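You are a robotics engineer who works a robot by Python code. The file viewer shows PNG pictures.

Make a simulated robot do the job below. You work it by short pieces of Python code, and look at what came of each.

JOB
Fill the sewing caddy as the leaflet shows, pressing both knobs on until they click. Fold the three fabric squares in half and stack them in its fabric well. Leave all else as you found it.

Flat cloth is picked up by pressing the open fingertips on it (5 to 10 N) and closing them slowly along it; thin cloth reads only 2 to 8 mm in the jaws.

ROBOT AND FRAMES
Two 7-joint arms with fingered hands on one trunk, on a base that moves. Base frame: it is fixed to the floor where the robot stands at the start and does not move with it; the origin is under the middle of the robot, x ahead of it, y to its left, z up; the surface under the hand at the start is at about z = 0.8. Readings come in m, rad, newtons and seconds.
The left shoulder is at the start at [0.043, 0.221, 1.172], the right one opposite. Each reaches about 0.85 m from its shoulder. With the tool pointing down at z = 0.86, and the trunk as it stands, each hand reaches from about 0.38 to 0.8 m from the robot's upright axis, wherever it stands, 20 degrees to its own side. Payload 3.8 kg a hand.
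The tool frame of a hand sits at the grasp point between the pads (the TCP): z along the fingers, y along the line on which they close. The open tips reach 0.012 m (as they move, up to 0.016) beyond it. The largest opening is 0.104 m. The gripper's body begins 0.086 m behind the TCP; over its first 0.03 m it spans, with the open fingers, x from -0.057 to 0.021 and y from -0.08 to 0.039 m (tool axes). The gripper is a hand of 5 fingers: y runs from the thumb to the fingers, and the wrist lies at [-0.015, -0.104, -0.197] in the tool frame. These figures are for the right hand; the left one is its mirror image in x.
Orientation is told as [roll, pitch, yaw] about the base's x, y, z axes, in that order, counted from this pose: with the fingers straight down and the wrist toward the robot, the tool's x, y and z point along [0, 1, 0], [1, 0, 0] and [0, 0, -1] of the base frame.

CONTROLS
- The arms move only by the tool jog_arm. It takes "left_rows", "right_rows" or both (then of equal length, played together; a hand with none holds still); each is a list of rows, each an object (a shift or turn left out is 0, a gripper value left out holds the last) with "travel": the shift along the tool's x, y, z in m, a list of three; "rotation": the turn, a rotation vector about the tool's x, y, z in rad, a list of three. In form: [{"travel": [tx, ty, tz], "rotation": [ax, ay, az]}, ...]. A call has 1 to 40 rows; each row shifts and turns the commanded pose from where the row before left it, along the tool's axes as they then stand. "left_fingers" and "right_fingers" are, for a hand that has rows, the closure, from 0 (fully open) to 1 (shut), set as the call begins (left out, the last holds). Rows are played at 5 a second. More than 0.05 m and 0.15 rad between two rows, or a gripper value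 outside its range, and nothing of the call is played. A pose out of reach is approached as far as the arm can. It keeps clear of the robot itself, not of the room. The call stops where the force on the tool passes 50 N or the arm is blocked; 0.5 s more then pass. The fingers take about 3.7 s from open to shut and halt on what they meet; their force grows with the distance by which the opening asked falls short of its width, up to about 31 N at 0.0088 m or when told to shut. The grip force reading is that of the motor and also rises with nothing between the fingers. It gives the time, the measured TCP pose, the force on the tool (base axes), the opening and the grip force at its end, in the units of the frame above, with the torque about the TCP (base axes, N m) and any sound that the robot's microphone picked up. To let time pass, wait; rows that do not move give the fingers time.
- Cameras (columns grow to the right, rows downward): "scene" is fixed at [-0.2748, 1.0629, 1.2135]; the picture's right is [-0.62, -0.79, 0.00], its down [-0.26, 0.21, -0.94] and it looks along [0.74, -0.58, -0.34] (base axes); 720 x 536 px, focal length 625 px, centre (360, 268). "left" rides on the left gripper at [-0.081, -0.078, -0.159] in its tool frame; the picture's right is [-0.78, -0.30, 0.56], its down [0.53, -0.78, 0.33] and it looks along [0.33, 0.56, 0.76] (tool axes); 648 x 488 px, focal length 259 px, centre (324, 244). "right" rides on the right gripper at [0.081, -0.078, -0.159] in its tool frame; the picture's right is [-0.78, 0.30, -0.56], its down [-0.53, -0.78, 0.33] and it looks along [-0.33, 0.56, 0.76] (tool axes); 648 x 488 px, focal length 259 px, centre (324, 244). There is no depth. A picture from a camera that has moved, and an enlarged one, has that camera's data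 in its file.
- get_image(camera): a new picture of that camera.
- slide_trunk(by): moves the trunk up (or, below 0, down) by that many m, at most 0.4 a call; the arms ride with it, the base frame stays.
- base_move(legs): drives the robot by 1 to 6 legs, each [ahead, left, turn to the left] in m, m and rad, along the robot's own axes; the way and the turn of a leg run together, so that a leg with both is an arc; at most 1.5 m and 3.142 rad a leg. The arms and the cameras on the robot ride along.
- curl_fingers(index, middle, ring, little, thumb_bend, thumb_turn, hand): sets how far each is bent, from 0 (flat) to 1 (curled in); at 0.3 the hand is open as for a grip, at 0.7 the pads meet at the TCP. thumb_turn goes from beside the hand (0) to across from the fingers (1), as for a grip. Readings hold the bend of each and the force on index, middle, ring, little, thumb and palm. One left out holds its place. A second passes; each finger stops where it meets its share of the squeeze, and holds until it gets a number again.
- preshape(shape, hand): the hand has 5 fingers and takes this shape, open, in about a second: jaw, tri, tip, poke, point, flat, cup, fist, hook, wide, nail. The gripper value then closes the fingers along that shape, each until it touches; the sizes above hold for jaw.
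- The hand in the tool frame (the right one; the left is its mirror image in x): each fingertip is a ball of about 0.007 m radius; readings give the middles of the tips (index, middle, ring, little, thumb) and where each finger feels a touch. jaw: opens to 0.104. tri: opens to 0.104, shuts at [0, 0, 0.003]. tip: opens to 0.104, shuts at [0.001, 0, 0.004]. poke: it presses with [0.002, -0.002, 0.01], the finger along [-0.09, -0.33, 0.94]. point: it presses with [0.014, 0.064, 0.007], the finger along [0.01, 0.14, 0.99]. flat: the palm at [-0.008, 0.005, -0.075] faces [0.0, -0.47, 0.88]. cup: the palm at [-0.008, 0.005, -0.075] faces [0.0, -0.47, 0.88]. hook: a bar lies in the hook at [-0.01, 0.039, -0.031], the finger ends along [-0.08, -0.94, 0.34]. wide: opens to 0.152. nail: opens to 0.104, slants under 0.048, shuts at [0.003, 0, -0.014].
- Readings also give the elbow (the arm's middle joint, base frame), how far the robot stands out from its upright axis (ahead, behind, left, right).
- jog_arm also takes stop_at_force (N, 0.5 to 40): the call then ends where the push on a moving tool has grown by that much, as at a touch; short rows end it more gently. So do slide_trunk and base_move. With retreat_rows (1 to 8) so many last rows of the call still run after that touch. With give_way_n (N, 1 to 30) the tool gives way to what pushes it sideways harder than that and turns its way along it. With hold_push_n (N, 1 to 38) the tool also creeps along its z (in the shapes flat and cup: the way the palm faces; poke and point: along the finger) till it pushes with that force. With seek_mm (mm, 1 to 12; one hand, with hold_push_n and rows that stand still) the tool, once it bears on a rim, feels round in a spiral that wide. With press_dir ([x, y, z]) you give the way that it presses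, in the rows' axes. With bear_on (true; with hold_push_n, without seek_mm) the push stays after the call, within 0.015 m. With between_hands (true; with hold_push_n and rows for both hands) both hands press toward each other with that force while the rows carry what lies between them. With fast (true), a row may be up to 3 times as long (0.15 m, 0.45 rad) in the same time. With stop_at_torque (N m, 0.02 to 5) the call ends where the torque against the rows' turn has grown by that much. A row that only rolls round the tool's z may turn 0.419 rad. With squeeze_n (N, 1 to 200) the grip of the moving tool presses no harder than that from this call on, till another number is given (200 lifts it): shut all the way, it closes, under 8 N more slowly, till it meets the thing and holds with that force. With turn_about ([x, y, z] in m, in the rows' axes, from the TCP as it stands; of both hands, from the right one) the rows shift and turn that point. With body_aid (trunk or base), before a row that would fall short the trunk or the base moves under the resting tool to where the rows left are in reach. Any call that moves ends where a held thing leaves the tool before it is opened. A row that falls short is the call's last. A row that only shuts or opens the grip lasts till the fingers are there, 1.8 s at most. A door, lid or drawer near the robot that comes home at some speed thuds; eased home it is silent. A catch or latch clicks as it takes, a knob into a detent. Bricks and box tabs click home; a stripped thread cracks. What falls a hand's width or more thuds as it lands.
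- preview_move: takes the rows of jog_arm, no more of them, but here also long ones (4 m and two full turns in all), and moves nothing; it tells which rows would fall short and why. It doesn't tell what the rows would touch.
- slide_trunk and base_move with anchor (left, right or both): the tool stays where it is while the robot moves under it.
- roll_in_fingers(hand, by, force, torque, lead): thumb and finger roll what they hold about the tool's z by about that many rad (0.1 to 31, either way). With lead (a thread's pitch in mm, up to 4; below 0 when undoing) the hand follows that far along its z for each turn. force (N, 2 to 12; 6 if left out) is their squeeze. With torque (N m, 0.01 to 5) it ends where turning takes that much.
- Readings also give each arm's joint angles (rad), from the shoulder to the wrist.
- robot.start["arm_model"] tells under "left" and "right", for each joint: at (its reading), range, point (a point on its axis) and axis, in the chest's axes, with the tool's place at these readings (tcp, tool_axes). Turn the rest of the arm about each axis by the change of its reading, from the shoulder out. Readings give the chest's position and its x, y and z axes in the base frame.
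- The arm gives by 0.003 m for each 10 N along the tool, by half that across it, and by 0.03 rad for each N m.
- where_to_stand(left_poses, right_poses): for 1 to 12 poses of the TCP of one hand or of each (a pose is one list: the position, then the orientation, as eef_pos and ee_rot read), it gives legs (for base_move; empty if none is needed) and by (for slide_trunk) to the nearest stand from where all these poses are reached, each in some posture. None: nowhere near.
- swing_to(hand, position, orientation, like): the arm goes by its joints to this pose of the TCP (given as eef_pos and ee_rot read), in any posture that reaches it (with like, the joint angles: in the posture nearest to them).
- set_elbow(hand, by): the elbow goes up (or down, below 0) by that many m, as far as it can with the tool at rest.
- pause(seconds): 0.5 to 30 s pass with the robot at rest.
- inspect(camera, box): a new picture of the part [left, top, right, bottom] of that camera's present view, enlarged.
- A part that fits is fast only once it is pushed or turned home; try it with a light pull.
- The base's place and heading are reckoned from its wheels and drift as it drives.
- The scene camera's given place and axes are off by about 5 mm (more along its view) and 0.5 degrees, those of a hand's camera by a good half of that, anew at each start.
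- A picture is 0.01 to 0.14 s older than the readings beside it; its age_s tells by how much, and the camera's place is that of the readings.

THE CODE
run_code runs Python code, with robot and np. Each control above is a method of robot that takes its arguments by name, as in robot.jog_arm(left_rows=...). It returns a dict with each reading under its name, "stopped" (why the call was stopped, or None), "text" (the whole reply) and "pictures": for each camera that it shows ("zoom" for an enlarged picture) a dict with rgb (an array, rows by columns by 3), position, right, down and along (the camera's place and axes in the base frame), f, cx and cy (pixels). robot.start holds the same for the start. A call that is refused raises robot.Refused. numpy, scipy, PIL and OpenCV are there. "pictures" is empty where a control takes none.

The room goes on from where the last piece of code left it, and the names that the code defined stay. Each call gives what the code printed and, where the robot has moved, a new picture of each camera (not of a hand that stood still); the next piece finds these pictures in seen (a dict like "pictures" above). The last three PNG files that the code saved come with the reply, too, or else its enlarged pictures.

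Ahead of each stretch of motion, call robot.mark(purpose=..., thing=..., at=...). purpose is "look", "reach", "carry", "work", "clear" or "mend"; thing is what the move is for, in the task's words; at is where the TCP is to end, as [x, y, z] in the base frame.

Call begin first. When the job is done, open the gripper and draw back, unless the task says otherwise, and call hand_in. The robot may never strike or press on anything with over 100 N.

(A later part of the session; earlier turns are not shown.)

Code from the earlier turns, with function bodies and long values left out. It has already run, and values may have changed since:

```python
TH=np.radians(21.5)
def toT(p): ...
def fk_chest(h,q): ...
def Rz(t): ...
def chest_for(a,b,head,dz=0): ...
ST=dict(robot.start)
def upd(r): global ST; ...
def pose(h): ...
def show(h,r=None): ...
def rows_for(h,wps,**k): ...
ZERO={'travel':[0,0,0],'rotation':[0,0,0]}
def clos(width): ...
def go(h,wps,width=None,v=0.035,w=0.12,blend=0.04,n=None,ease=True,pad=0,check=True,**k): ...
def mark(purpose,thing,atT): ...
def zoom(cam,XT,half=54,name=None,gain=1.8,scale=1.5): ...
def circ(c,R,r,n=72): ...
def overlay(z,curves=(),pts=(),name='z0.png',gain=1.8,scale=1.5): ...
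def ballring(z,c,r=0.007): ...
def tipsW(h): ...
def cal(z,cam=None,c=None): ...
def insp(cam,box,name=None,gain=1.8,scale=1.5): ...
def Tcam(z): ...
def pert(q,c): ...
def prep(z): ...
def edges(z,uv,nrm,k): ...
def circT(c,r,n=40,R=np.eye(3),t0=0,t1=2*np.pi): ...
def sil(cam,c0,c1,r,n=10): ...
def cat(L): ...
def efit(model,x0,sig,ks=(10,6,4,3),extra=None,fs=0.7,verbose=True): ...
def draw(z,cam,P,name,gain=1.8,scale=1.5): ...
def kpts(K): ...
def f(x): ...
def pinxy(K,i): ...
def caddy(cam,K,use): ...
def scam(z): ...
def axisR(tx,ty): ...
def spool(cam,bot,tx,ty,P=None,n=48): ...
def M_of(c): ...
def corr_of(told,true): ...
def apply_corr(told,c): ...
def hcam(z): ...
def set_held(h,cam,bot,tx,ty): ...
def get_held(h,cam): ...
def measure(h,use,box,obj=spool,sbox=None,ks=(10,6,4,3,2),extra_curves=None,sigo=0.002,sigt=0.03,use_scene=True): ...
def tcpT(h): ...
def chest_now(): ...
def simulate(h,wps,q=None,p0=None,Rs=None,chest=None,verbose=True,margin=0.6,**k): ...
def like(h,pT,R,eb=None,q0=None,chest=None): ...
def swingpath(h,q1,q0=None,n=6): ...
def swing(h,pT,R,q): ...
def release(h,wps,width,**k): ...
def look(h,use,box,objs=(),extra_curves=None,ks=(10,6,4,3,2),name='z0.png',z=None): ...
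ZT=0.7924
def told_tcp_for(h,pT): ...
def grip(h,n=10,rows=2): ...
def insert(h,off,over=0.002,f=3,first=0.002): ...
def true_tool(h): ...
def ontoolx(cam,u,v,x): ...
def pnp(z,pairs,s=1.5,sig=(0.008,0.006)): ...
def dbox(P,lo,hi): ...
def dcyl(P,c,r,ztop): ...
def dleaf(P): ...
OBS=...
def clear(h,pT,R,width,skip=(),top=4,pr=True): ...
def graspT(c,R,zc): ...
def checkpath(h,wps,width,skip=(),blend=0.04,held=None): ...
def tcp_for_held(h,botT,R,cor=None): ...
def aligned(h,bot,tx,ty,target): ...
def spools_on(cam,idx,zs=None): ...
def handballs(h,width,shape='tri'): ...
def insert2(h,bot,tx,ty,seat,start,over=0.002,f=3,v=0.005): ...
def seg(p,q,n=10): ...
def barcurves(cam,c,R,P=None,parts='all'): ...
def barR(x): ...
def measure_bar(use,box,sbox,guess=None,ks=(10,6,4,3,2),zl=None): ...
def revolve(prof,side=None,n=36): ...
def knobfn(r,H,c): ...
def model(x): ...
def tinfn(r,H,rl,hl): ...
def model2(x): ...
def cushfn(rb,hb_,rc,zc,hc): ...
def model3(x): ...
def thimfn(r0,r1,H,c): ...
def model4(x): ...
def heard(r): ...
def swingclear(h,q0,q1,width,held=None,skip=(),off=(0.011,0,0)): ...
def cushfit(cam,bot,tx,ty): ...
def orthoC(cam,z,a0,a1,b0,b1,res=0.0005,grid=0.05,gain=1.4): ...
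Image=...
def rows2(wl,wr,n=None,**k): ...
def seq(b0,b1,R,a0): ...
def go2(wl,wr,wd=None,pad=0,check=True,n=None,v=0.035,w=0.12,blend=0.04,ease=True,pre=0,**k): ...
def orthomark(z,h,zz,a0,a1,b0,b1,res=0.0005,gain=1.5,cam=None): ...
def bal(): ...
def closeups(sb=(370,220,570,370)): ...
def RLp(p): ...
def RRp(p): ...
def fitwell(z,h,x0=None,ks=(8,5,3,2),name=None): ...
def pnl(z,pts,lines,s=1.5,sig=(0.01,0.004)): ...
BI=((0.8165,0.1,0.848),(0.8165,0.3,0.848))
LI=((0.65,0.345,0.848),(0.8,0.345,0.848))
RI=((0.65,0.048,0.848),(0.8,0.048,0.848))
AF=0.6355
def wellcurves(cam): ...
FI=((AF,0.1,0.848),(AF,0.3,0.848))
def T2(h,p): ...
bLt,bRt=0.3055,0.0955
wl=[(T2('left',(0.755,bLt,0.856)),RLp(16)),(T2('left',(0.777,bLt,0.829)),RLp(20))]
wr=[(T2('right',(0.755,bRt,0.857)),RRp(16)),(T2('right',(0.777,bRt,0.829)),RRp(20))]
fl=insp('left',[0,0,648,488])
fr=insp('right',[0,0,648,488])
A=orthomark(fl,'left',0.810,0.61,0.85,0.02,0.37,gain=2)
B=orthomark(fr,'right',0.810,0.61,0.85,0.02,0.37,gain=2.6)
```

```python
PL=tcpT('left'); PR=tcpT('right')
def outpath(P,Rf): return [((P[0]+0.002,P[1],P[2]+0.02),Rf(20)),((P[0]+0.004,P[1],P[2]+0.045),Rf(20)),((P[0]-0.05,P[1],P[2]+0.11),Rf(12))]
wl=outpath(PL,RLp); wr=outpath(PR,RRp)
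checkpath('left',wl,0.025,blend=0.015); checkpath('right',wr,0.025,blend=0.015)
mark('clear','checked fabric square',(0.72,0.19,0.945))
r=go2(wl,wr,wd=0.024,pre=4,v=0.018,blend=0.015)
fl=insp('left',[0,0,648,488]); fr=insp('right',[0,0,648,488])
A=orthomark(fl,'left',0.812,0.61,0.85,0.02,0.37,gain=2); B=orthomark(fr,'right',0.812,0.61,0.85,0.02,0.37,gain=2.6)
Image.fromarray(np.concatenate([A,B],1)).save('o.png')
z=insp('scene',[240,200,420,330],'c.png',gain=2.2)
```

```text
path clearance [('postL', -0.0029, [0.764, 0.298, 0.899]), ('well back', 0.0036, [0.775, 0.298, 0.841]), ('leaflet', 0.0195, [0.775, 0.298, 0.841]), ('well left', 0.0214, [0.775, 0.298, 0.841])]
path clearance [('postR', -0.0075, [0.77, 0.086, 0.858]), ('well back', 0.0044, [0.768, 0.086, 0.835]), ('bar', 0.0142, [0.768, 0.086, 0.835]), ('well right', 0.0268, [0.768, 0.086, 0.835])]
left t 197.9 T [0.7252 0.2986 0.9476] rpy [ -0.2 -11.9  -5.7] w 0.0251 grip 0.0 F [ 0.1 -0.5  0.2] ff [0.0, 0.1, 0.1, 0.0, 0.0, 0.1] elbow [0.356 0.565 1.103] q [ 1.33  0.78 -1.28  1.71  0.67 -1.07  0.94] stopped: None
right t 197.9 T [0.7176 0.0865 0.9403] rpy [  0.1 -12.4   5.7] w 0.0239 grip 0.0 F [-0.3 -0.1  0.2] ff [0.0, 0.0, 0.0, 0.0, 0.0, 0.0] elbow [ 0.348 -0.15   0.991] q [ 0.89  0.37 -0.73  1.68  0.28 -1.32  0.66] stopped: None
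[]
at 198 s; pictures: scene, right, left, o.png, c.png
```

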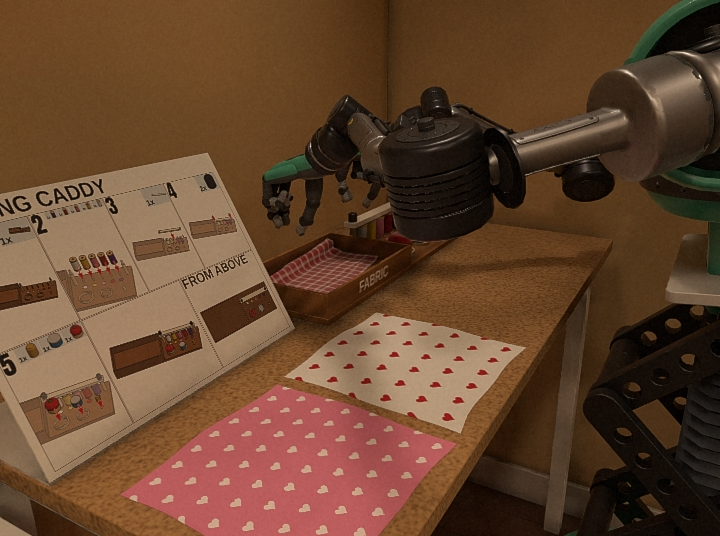

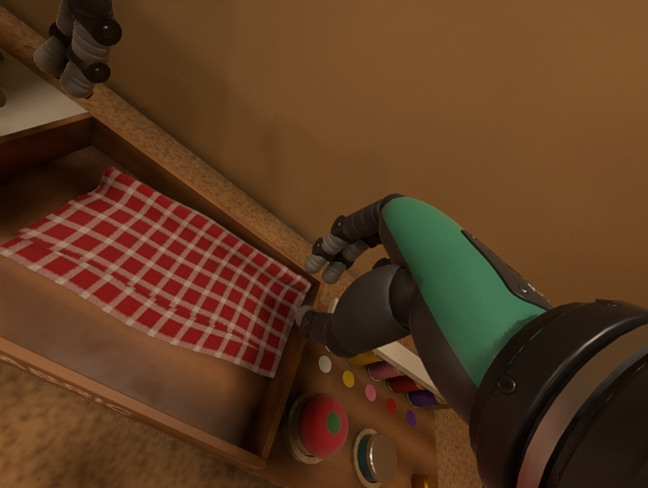

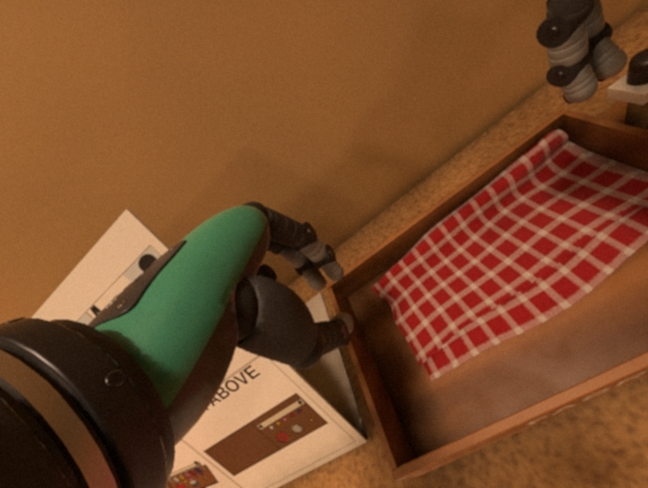

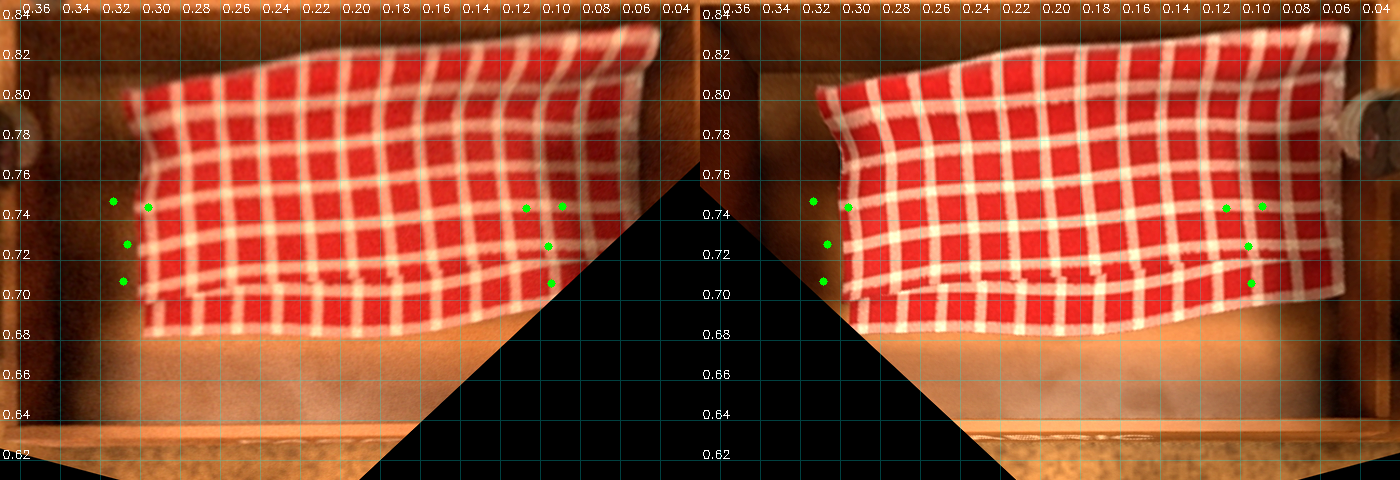

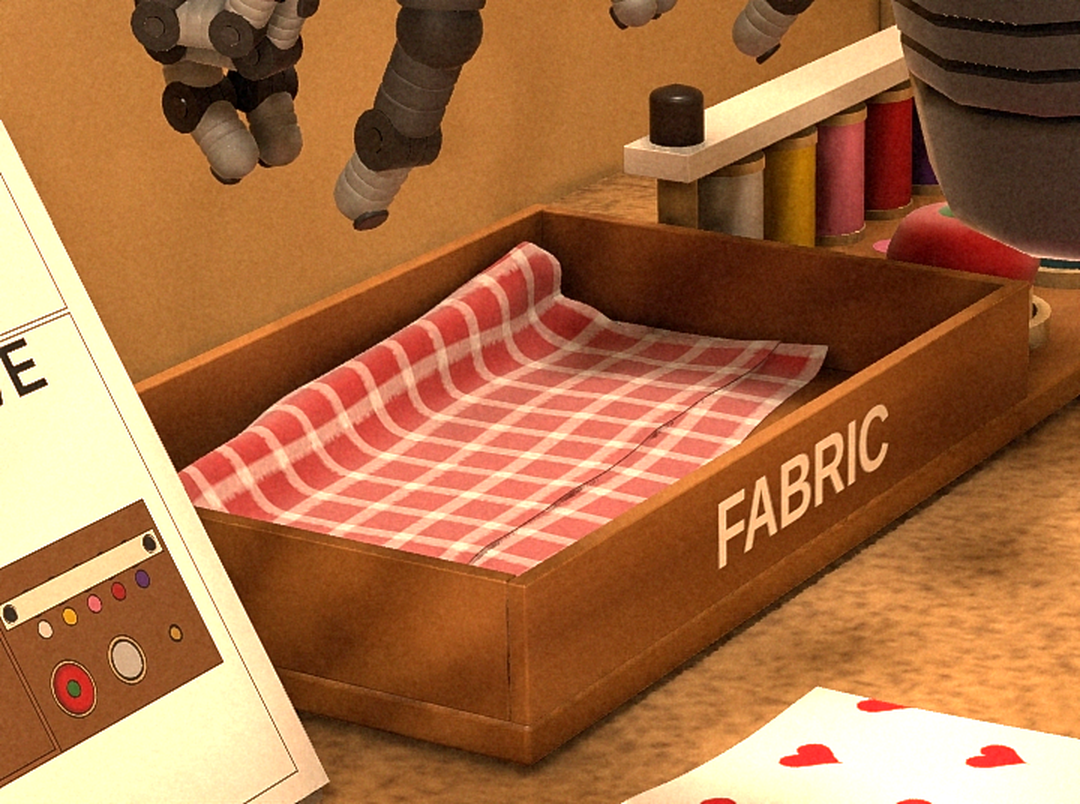

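```python
for k in('postL','postR'): OBS.pop(k,None)   # their positions were held in names that I have since reused; the 'bar' body covers the knobs
wr=[(T2('right',(0.748,0.112,0.87)),RRp(15)),(T2('right',(0.752,0.112,0.834)),RRp(15))]
checkpath('right',wr,0.024)
mark('mend','checked fabric square',(0.715,0.115,0.83))
r=go('right',wr,v=0.03)
r=upd(robot.jog_arm(right_rows=[ZERO]*4,hold_push_n=2.5)); show('right')
q=tcpT('right'); rows=rows_for('right',[((q[0]-0.026,q[1]+0.010,q[2]),None)],n=6)
r=upd(robot.jog_arm(right_rows=rows,hold_push_n=2.5,press_dir=[0,float(-np.sin(np.radians(15))),float(np.cos(np.radians(15)))])); show('right')
fl=insp('left',[0,0,648,488]); fr=insp('right',[0,0,648,488])
A=orthomark(fl,'left',0.812,0.61,0.85,0.02,0.37,gain=2); B=orthomark(fr,'right',0.812,0.61,0.85,0.02,0.37,gain=2.6)
Image.fromarray(np.concatenate([A,B],1)).save('o.png')
z=insp('scene',[240,200,420,330],'c.png',gain=2.2)
```

```text
path clearance [('well back', 0.0264, [0.743, 0.103, 0.835]), ('bar', 0.0295, [0.743, 0.103, 0.835]), ('well right', 0.0333, [0.743, 0.103, 0.835]), ('well front', 0.0556, [0.743, 0.103, 0.835])]
right t 199.5 T [0.742  0.1024 0.8344] rpy [ -0.2 -14.6   5.9] w 0.0239 grip 0.2 F [-0.5 -0.1  0.2] ff [0.0, 0.1, 0.0, 0.0, 0.1, 0.1] elbow [ 0.334 -0.128  0.967] q [ 0.81  0.3  -0.82  1.44  0.12 -1.02  0.73] stopped: None
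right t 200.8 T [0.7431 0.1022 0.8308] rpy [ -0.2 -14.6   5.9] w 0.0239 grip 0.1 F [-0.4 -0.2  0.1] ff [0.0, 0.0, 0.0, 0.1, 0.1, 0.0] elbow [ 0.335 -0.127  0.967] q [ 0.81  0.3  -0.82  1.42  0.12 -1.    0.73] stopped: None
right t 202.5 T [0.7177 0.1121 0.8267] rpy [ -0.1 -14.6   5.9] w 0.0228 grip 0.1 F [ 0.2 -1.1  3.1] ff [0.0, 0.0, 0.0, 0.0, 0.0, 0.0] elbow [ 0.321 -0.132  0.956] q [ 0.75  0.31 -0.83  1.52  0.07 -1.05  0.77] stopped: None
at 203 s; pictures: scene, right, o.png, c.png
```

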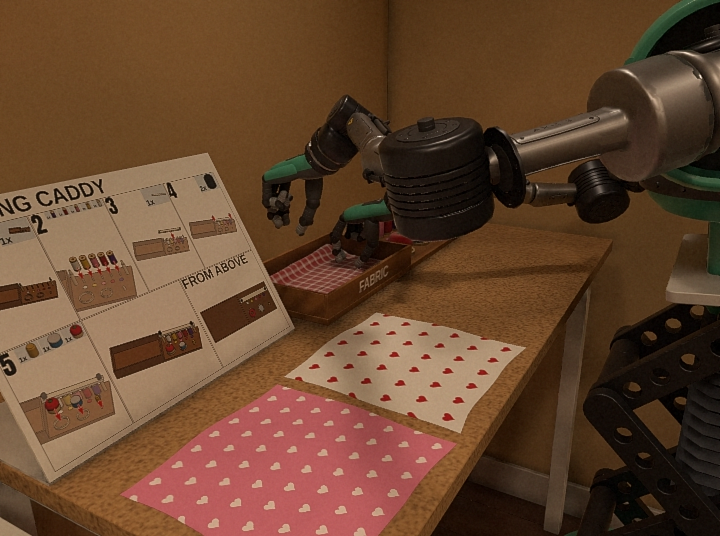

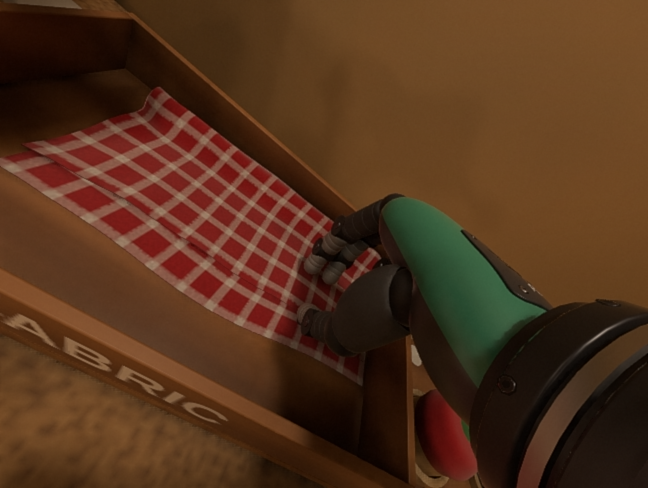

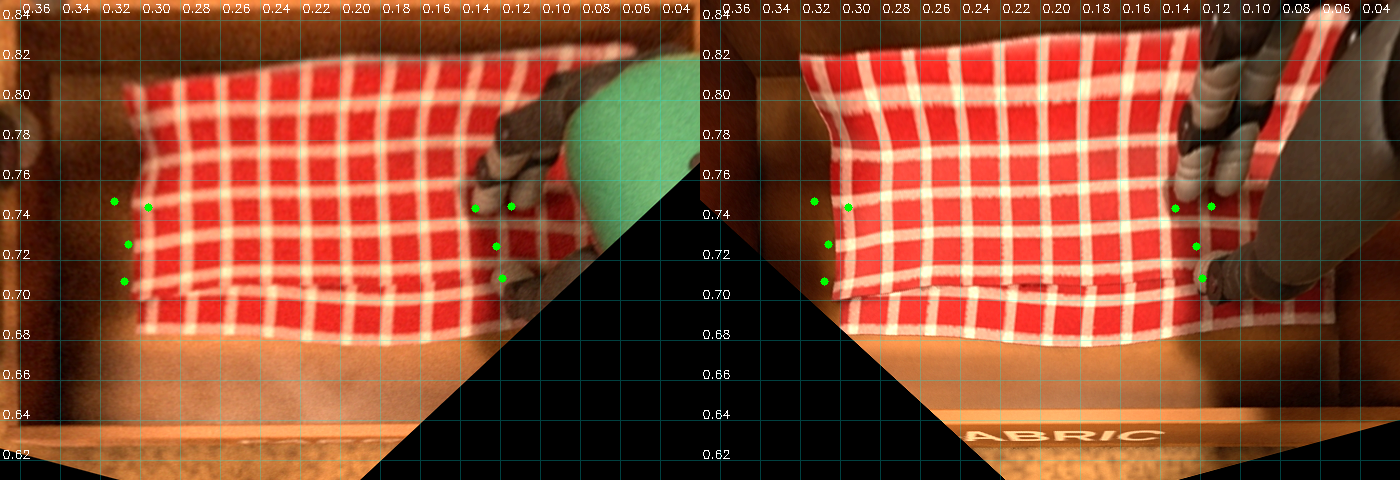

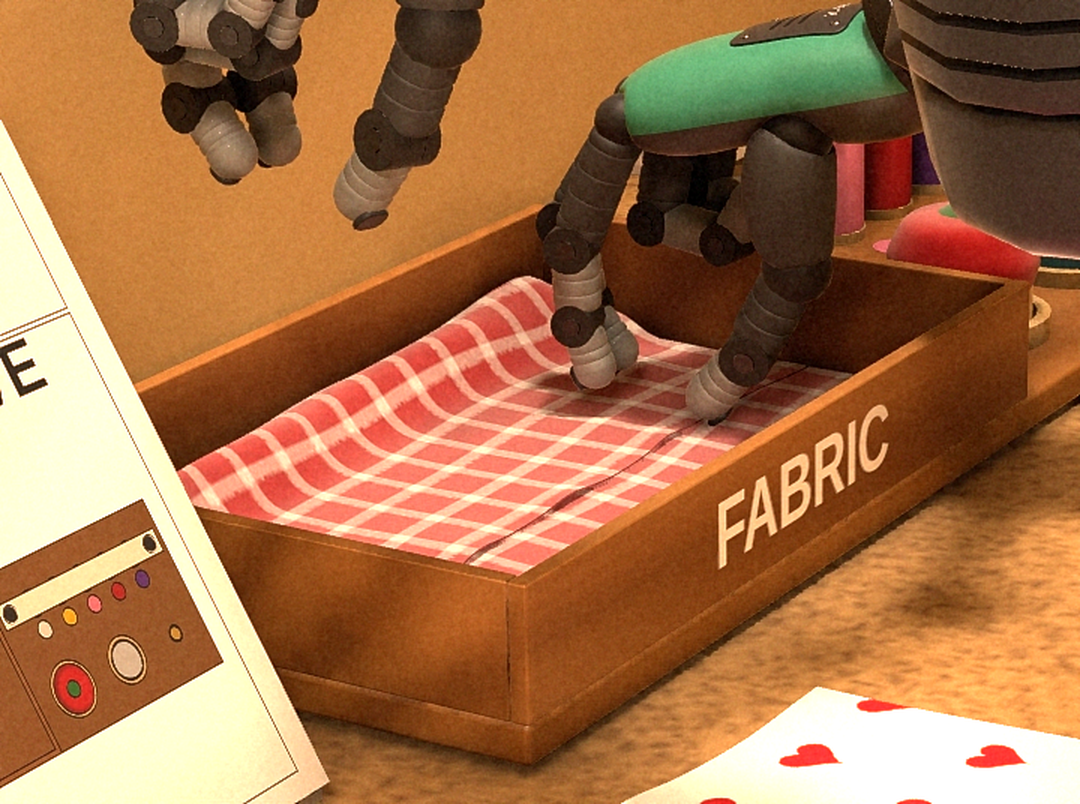

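```python
q=tcpT('right'); rows=rows_for('right',[((q[0]-0.012,q[1]+0.004,q[2]-0.0008),None)],n=3)
r=upd(robot.jog_arm(right_rows=rows)); show('right')
q=tcpT('right')
wr=[((q[0]+0.004,q[1],0.875),RRp(14)),((0.68,q[1],0.925),RRp(8)),((0.60,q[1],0.93),RRp(0))]
wl=[((0.60,0.325,0.935),RLp(0))]
checkpath('left',wl,0.05); checkpath('right',wr,0.05)
mark('reach','white fabric square',(0.47,0.39,0.83))
r=go2(wl,wr,wd=0.054,v=0.035,blend=0.03)
fl=insp('left',[0,0,648,488]); fr=insp('right',[0,0,648,488])
A=orthomark(fl,'left',0.812,0.61,0.85,0.02,0.37,gain=2); B=orthomark(fr,'right',0.812,0.61,0.85,0.02,0.37,gain=2.6)
Image.fromarray(np.concatenate([A,B],1)).save('o.png')
z=insp('scene',[240,200,420,330],'c.png',gain=2.2)
print(ST['robot x, y, heading'],ST['stands out'])
```

```text
right t 203.6 T [0.7051 0.1166 0.827 ] rpy [ -0.1 -14.7   5.9] w 0.0239 grip 0.1 F [ 1.2 -0.8  4.4] ff [0.0, 0.0, 0.1, 0.0, 0.2, 0.0] elbow [ 0.315 -0.134  0.952] q [ 0.72  0.32 -0.83  1.57  0.05 -1.08  0.79] stopped: None
path clearance [('leaflet', 0.0445, [0.721, 0.299, 0.947]), ('well front', 0.0682, [0.6, 0.325, 0.935]), ('well left', 0.0686, [0.6, 0.325, 0.935]), ('well back', 0.1026, [0.721, 0.299, 0.947])]
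path clearance [('well front', 0.0153, [0.705, 0.117, 0.831]), ('well right', 0.0396, [0.705, 0.117, 0.831]), ('well back', 0.053, [0.705, 0.117, 0.831]), ('bar', 0.0565, [0.705, 0.117, 0.831])]
left t 205.5 T [0.5998 0.3262 0.9354] rpy [ 0.   0.  -6.1] w 0.0524 grip 0.2 F [0.2 0.1 0.3] ff [0.1, 0.0, 0.1, 0.0, 0.0, 0.0] elbow [0.303 0.617 1.116] q [ 1.29  1.04 -1.26  2.1   0.86 -1.26  0.99] stopped: None
right t 205.5 T [0.5998 0.1156 0.9279] rpy [0. 0. 6.] w 0.054 grip 0.0 F [-0.2 -0.1  0. ] ff [0.1, 0.1, 0.0, 0.0, 0.1, 0.1] elbow [ 0.328 -0.144  0.967] q [ 0.78  0.35 -0.75  1.97  0.33 -1.68  0.74] stopped: None
[]
[0.0324, 0.1848, 0.378] [0.58, 0.36, 0.53, 0.37]
at 205 s; pictures: scene, right, left, o.png, c.png
```

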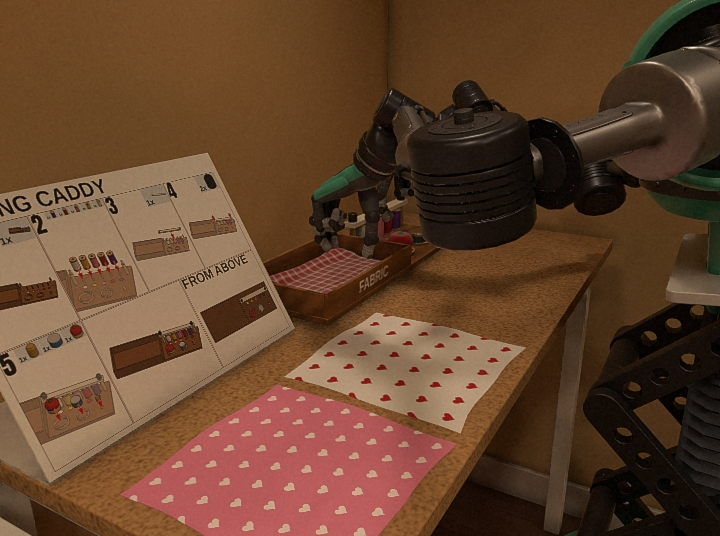

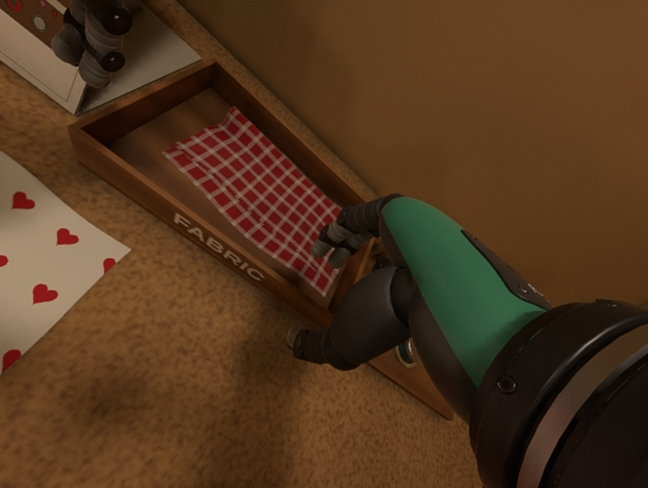

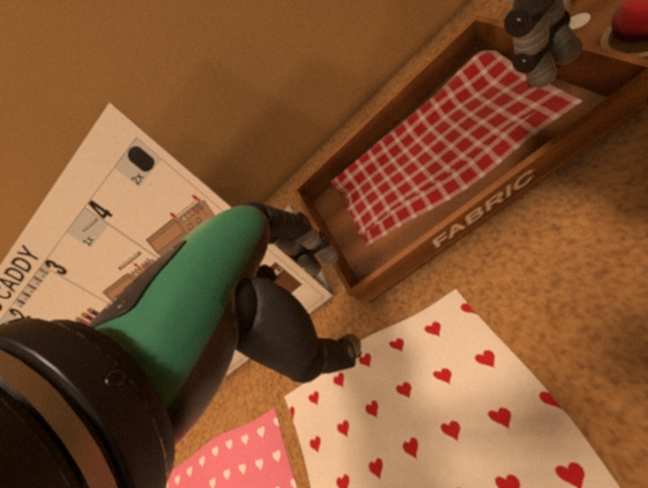

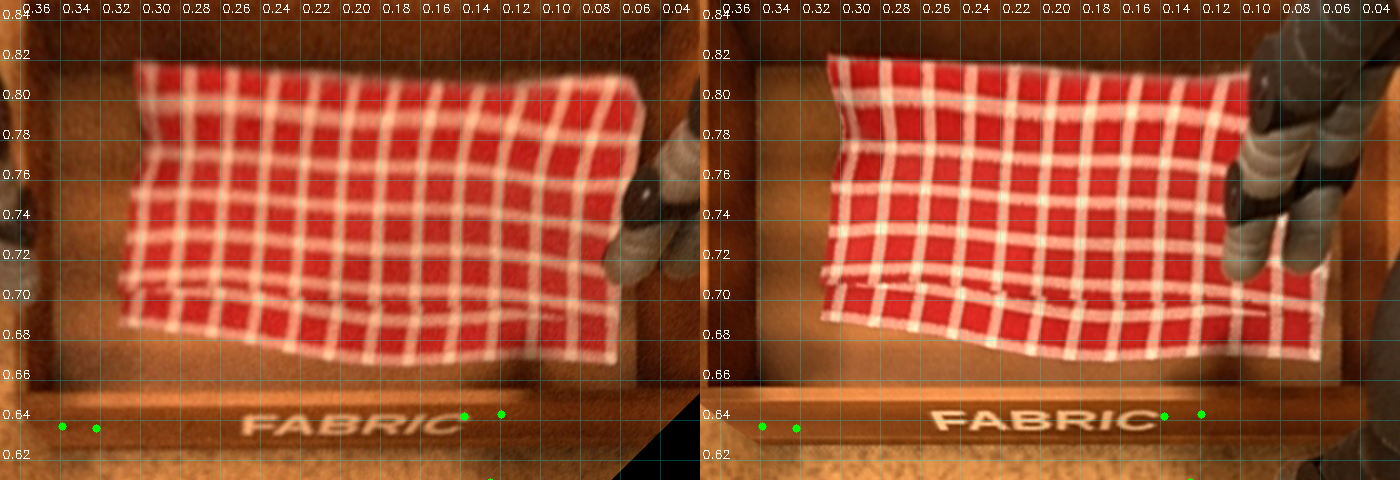

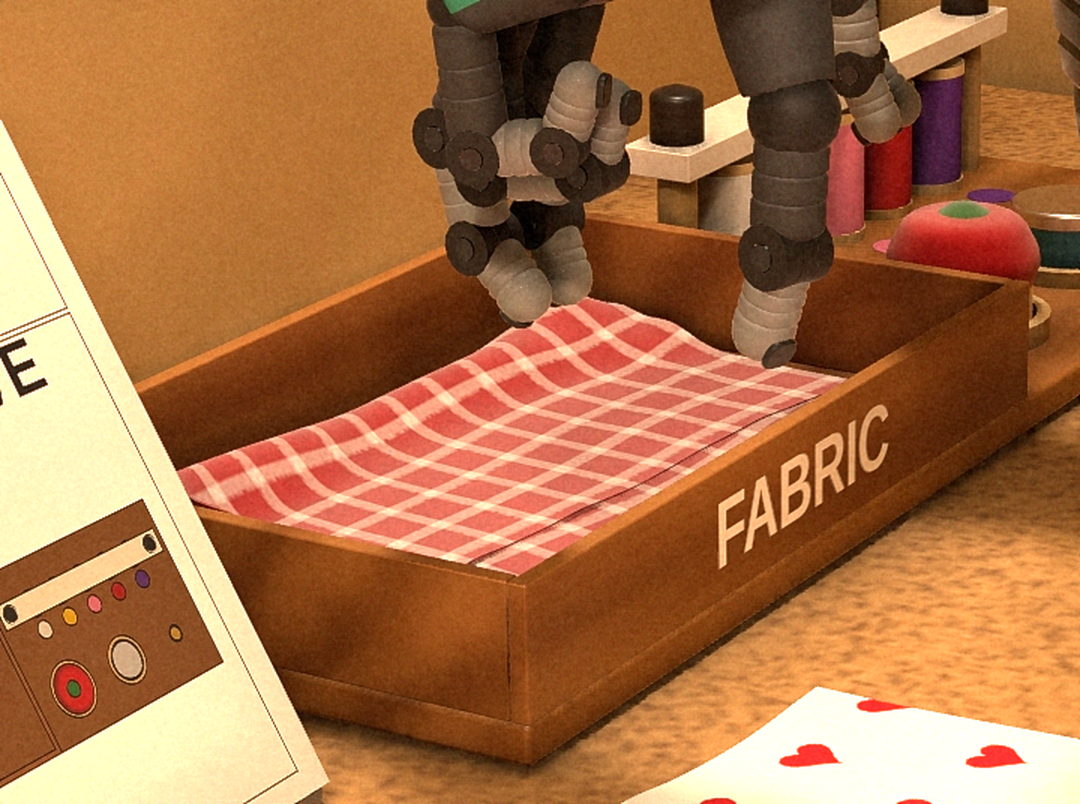

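```python
def simseq(h,ba,bb,wps,dz=0):
    ch=chest_for(ba,bb,0,dz); q=None; out=[]
    for k in range(1,len(wps)+1):
        q=simulate(h,wps[:k],chest=ch,verbose=False)
        cp,CR=ch; e=toT(CR@fk_chest(h,q)[2][3]+cp); p=toT(CR@fk_chest(h,q)[0]+cp)
        print(' ',h,np.round(wps[k-1][0],3),'q',q.round(2),'elbow',e.round(2),'err',np.linalg.norm(p-np.array(wps[k-1][0])).round(3))
for ba,bb in((0.075,0.31),(0.09,0.30)):
    print(ba,bb)
    simseq('left',ba,bb,[((0.475,0.485,0.81),RLp(0)),((0.50,0.485,0.89),RLp(0)),((0.60,0.29,0.975),RLp(0)),((0.765,0.285,0.845),RLp(15))])
    simseq('right',ba,bb,[((0.47,0.285,0.81),RRp(0)),((0.495,0.285,0.89),RRp(0)),((0.595,0.09,0.975),RRp(0)),((0.76,0.085,0.84),RRp(15))])
```

```text
0.075 0.31
  left [0.475 0.485 0.81 ] q [ 1.    1.2  -1.45  2.32  0.4  -1.1   1.27] elbow [0.22 0.79 1.09] err 0.0
  left [0.5   0.485 0.89 ] q [ 1.16  1.21 -1.33  2.36  0.68 -1.21  1.15] elbow [0.23 0.79 1.11] err 0.0
  left [0.6   0.29  0.975] q [ 1.57  0.43 -1.44  1.78  0.87 -1.45  1.24] elbow [0.39 0.63 1.14] err 0.0
  left [0.765 0.285 0.845] q [ 1.37  0.17 -1.58  1.05  0.47 -0.85  1.22] elbow [0.4  0.55 1.08] err 0.0
  right [0.47  0.285 0.81 ] q [ 0.76  0.61 -1.24  2.17  0.2  -1.52  1.22] elbow [ 0.28 -0.06  0.97] err 0.0
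  right [0.495 0.285 0.89 ] q [ 1.02  0.61 -1.23  2.2   0.46 -1.63  1.24] elbow [ 0.32 -0.06  1.02] err 0.0
  right [0.595 0.09  0.975] q [ 1.29  1.13 -1.12  2.04  1.01 -1.25  0.8 ] elbow [ 0.26 -0.16  1.13] err 0.0
  right [0.76  0.085 0.84 ] q [ 1.13  0.76 -1.23  1.35  0.62 -0.66  0.76] elbow [ 0.32 -0.09  1.06] err 0.0
0.09 0.3
  left [0.475 0.485 0.81 ] q [ 0.98  1.26 -1.46  2.37  0.37 -1.08  1.29] elbow [0.22 0.79 1.1 ] err 0.0
  left [0.5   0.485 0.89 ] q [ 1.14  1.28 -1.33  2.41  0.68 -1.19  1.16] elbow [0.23 0.79 1.12] err 0.0
  left [0.6   0.29  0.975] q [ 1.58  0.48 -1.46  1.86  0.88 -1.46  1.27] elbow [0.4  0.63 1.15] err 0.0
  left [0.765 0.285 0.845] q [ 1.38  0.24 -1.6   1.17  0.46 -0.89  1.27] elbow [0.41 0.56 1.08] err 0.0
  right [0.47  0.285 0.81 ] q [ 0.8   0.6  -1.32  2.19  0.2  -1.55  1.29] elbow [ 0.3  -0.06  0.98] err 0.0
  right [0.495 0.285 0.89 ] q [ 1.08  0.6  -1.31  2.23  0.48 -1.64  1.32] elbow [ 0.35 -0.06  1.03] err 0.0
  right [0.595 0.09  0.975] q [ 1.38  1.16 -1.23  2.1   1.01 -1.24  0.87] elbow [ 0.27 -0.18  1.14] err 0.0
  right [0.76  0.085 0.84 ] q [ 1.18  0.8  -1.33  1.43  0.57 -0.67  0.89] elbow [ 0.33 -0.11  1.07] err 0.0
at 205 s; pictures: none, as the robot has not moved
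```

```python
r=upd(robot.base_move(legs=[[-0.013,0.14,0.0]])); print(r['stopped'],ST['robot x, y, heading'],toT(np.array(ST['robot x, y, heading'][:2]+[0]))); show('left'); show('right')
wl=[((0.49,0.485,0.865),RLp(0)),((0.477,0.487,0.832),RLp(0))]
wr=[((0.48,0.275,0.862),RRp(-0.3)),((0.467,0.277,0.829),RRp(-0.3))]
r=go2(wl,wr)
fl=insp('left',[0,0,648,488]); fr=insp('right',[0,0,648,488])
print(true_tool('left')[0],true_tool('right')[0])
A=orthomark(fl,'left',ZT+0.002,0.30,0.66,0.23,0.57,gain=1.1); B=orthomark(fr,'right',ZT+0.002,0.30,0.66,0.23,0.57,gain=1.4)
Image.fromarray(np.concatenate([A,B],1)).save('o.png')
```

```text
None [-0.0362, 0.3083, 0.372] [0.0793 0.3001 0.    ]
left t 207.3 T [0.5863 0.468  0.9351] rpy [-0.1  0.  -5.9] w 0.0524 grip 0.1 F [0.2 0.2 0.2] ff [0.1, 0.0, 0.0, 0.1, 0.0, 0.0] elbow [0.288 0.757 1.116] q [ 1.29  1.03 -1.26  2.09  0.86 -1.26  0.99] stopped: None
right t 207.3 T [0.5877 0.2579 0.9278] rpy [-0.1  0.   6.3] w 0.054 grip 0.1 F [0.  0.1 0.2] ff [0.1, 0.0, 0.0, 0.0, 0.0, 0.0] elbow [ 0.317 -0.004  0.968] q [ 0.78  0.35 -0.75  1.96  0.33 -1.68  0.74] stopped: None
left t 209.2 T [0.4768 0.485  0.8324] rpy [ 0.2  0.1 -5.9] w 0.0524 grip 0.1 F [0.2 0.2 0.3] ff [0.0, 0.0, 0.0, 0.0, 0.0, 0.0] elbow [0.217 0.789 1.104] q [ 1.    1.26 -1.4   2.38  0.46 -1.11  1.24] stopped: None
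right t 209.2 T [0.4666 0.2749 0.8292] rpy [0.  0.2 6.3] w 0.054 grip 0.0 F [ 0.2 -0.1  0.3] ff [0.1, 0.0, 0.0, 0.1, 0.0, 0.0] elbow [ 0.233 -0.036  0.926] q [ 0.46  0.48 -0.97  2.22  0.05 -1.61  0.96] stopped: None
[]
[0.4795 0.4925 0.8247] [0.4757 0.2842 0.8285]
at 209 s; pictures: scene, right, left, o.png
```

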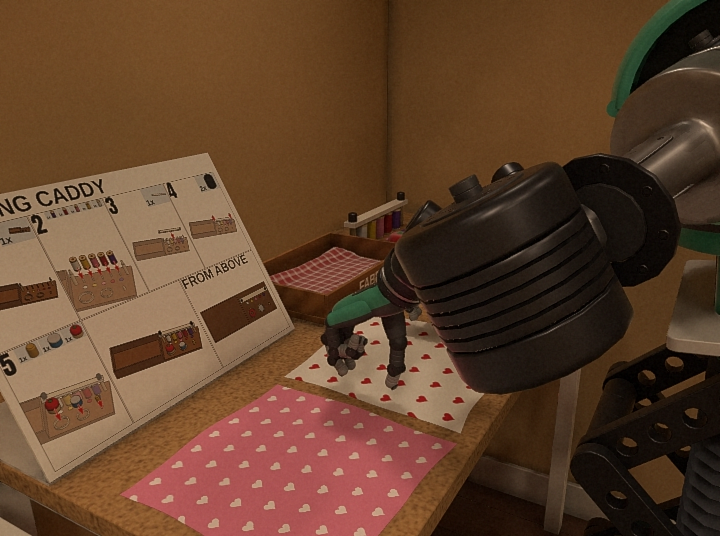

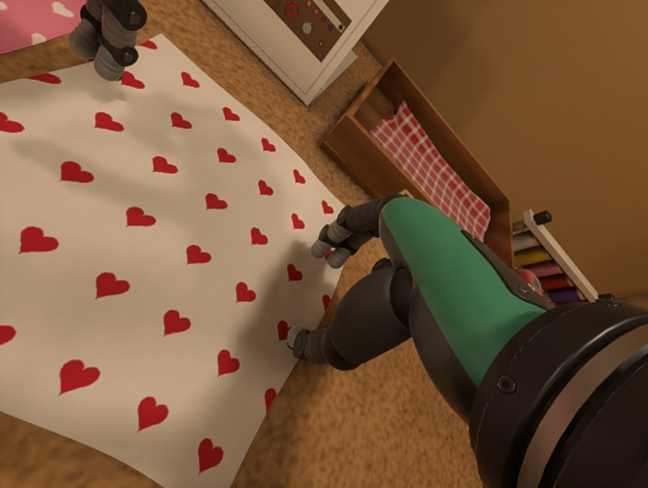

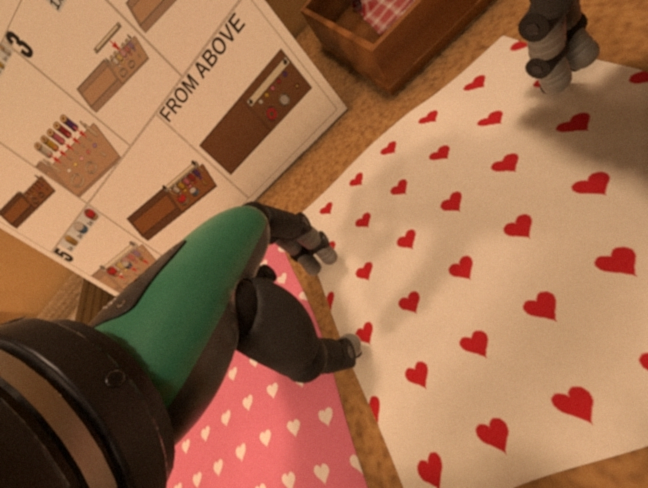

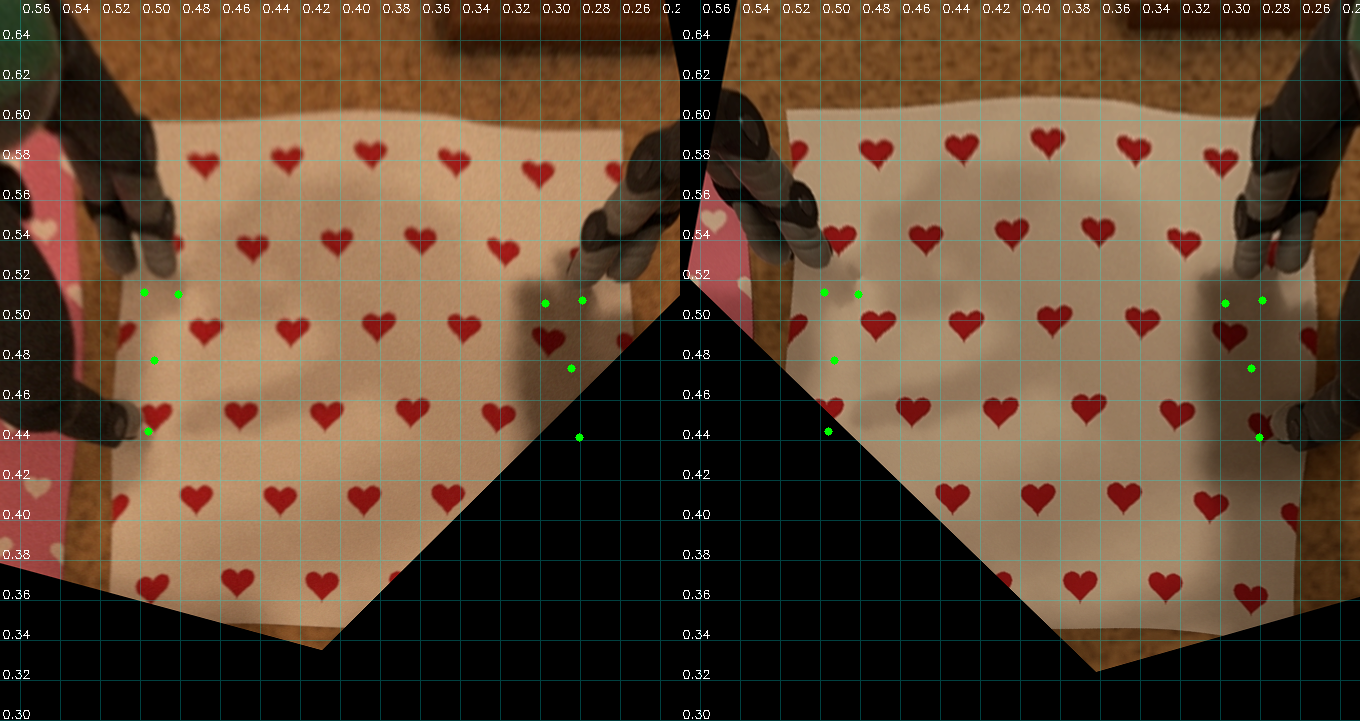

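```python
pl=tcpT('left')+[0.0015,-0.007,-0.016]; pr_=tcpT('right')+[0.0005,-0.002,-0.0155]
mark('reach','white fabric square',(pl+pr_)/2)
r=go2([(pl,RLp(0.2))],[(pr_,RRp(-0.4))],n=3)
T0={h:toT(np.array(ST[h+'_wrist_torque'])) for h in('left','right')}; print(T0)
r=upd(robot.jog_arm(left_rows=[ZERO]*6,right_rows=[ZERO]*6,hold_push_n=6.5)); show('left'); show('right'); bal()
```

```text
left t 210.3 T [0.4789 0.4782 0.8162] rpy [-0.2 -0.2 -5.9] w 0.0524 grip 0.1 F [0.4 0.1 0.5] ff [0.1, 0.1, 0.0, 0.0, 0.1, 0.1] elbow [0.222 0.785 1.094] q [ 0.96  1.23 -1.41  2.34  0.4  -1.09  1.26] stopped: None
right t 210.3 T [0.4679 0.2736 0.8137] rpy [0.  0.3 5.8] w 0.054 grip 0.1 F [ 0.1 -0.4  0.4] ff [0.0, 0.1, 0.0, 0.0, 0.0, 0.0] elbow [ 0.228 -0.038  0.924] q [ 0.44  0.49 -0.98  2.19  0.03 -1.57  0.97] stopped: None
[]
{'left': array([ 0.0127,  0.0595, -0.01  ]), 'right': array([0.0276, 0.0429, 0.02  ])}
left t 211.6 T [0.4791 0.4777 0.8137] rpy [-0.2 -0.4 -5.9] w 0.0536 grip 0.1 F [-0.1  0.9  6.7] ff [0.0, 0.0, 0.0, 0.1, 0.0, 0.0] elbow [0.223 0.784 1.093] q [ 0.96  1.22 -1.41  2.33  0.39 -1.09  1.27] stopped: None
right t 211.6 T [0.4678 0.2738 0.8105] rpy [ 0.1 -0.1  5.9] w 0.0543 grip 0.2 F [0.4 0.1 6.7] ff [0.0, 0.0, 0.0, 0.1, 0.0, 0.1] elbow [ 0.226 -0.039  0.924] q [ 0.44  0.49 -0.98  2.19  0.02 -1.55  0.98] stopped: None
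left F [-0.1  0.9  6.7] tq [0.018 0.047 0.03 ] centre of push a 0.0014
right F [0.4 0.1 6.7] tq [ 0.06  -0.067  0.08 ] centre of push a 0.0092
at 212 s; pictures: scene, right, left
```

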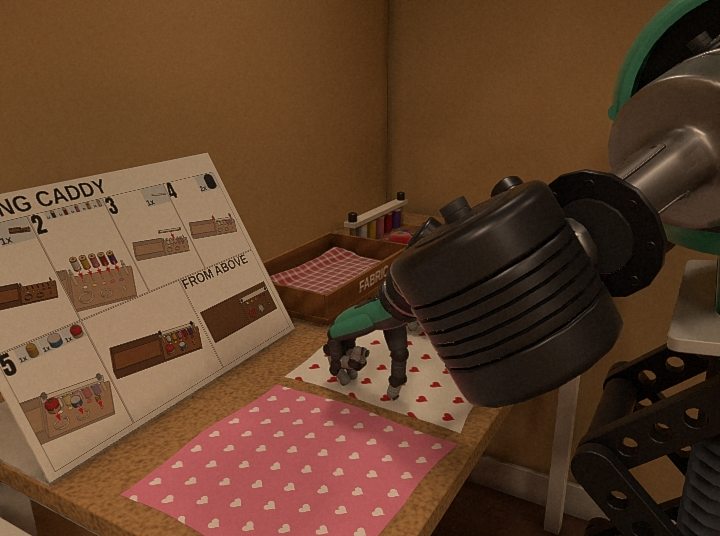

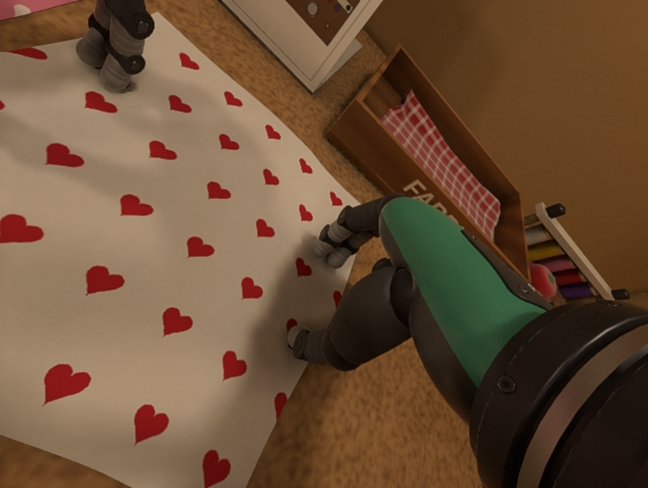

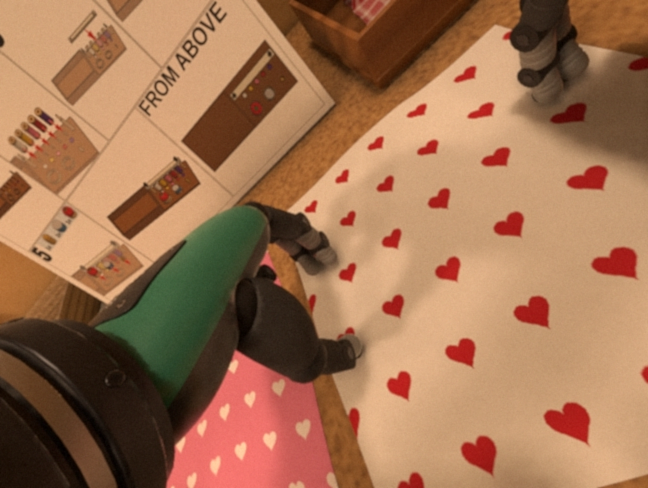

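```python
mark('work','white fabric square',(tcpT('left')+tcpT('right'))/2)
r=upd(robot.jog_arm(left_rows=[ZERO]*15,right_rows=[ZERO]*15,left_fingers=1.0,right_fingers=1.0,hold_push_n=6,squeeze_n=7.5)); show('left'); show('right'); bal()
print(ST['left_fingertips'],ST['right_fingertips'])
def closeups(sb=(370,220,570,370),g=1.0):
    ims=[]
    for h,box,gg in(('left',[270,220,420,400],1.5),('right',[230,200,380,380],2.2),('right',[0,10,200,160],2.2),('left',[470,10,648,150],1.5)):
        z=insp(h,box); ims.append(np.clip(z['rgb'].astype(float)*gg*g,0,255).astype(np.uint8))
    Image.fromarray(np.concatenate([np.concatenate(ims[:2],1),np.concatenate(ims[2:],1)],0)).save('f.png')
    insp('scene',sb,'c.png',gain=2*g)
closeups((290,320,450,440),0.7)
```

```text
left t 214.3 T [0.4807 0.4773 0.8144] rpy [-0.3 -0.7 -6. ] w 0.0144 grip 0.1 F [ 0.1 -0.2  2.3] ff [0.0, 0.0, 0.0, 0.0, 0.0, 0.0] elbow [0.223 0.784 1.093] q [ 0.96  1.22 -1.41  2.33  0.38 -1.09  1.27] stopped: stopped in row 11 (left hand): the held thing left the tool; the commanded pose is now the measured one
right t 214.3 T [0.4667 0.2739 0.8106] rpy [0.  0.5 5.8] w 0.0243 grip 7.6 F [0.1 0.1 0.5] ff [0.0, 0.1, 0.0, 0.0, 0.0, 0.1] elbow [ 0.227 -0.037  0.923] q [ 0.44  0.48 -0.98  2.19  0.03 -1.57  0.97] stopped: stopped in row 11 (left hand): the held thing left the tool; the commanded pose is now the measured one
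left F [ 0.1 -0.2  2.3] tq [ 0.039  0.071 -0.01 ] centre of push a -0.0064
right F [0.1 0.1 0.5] tq [ 0.019 -0.007  0.   ] centre of push a 0.0047
[[-0.0089, 0.0155, 0.0051], [0.0082, 0.0094, 0.0044], [0.0251, -0.007, -0.0552], [0.0356, -0.0081, -0.0626], [-0.0001, -0.0183, 0.0028]] [[0.008, 0.025, 0.0048], [-0.0088, 0.0131, 0.0027], [-0.0251, -0.0071, -0.0599], [-0.0368, -0.0083, -0.0654], [0.0009, -0.0088, 0.0]]
at 215 s; pictures: scene, right, left, f.png, c.png
```

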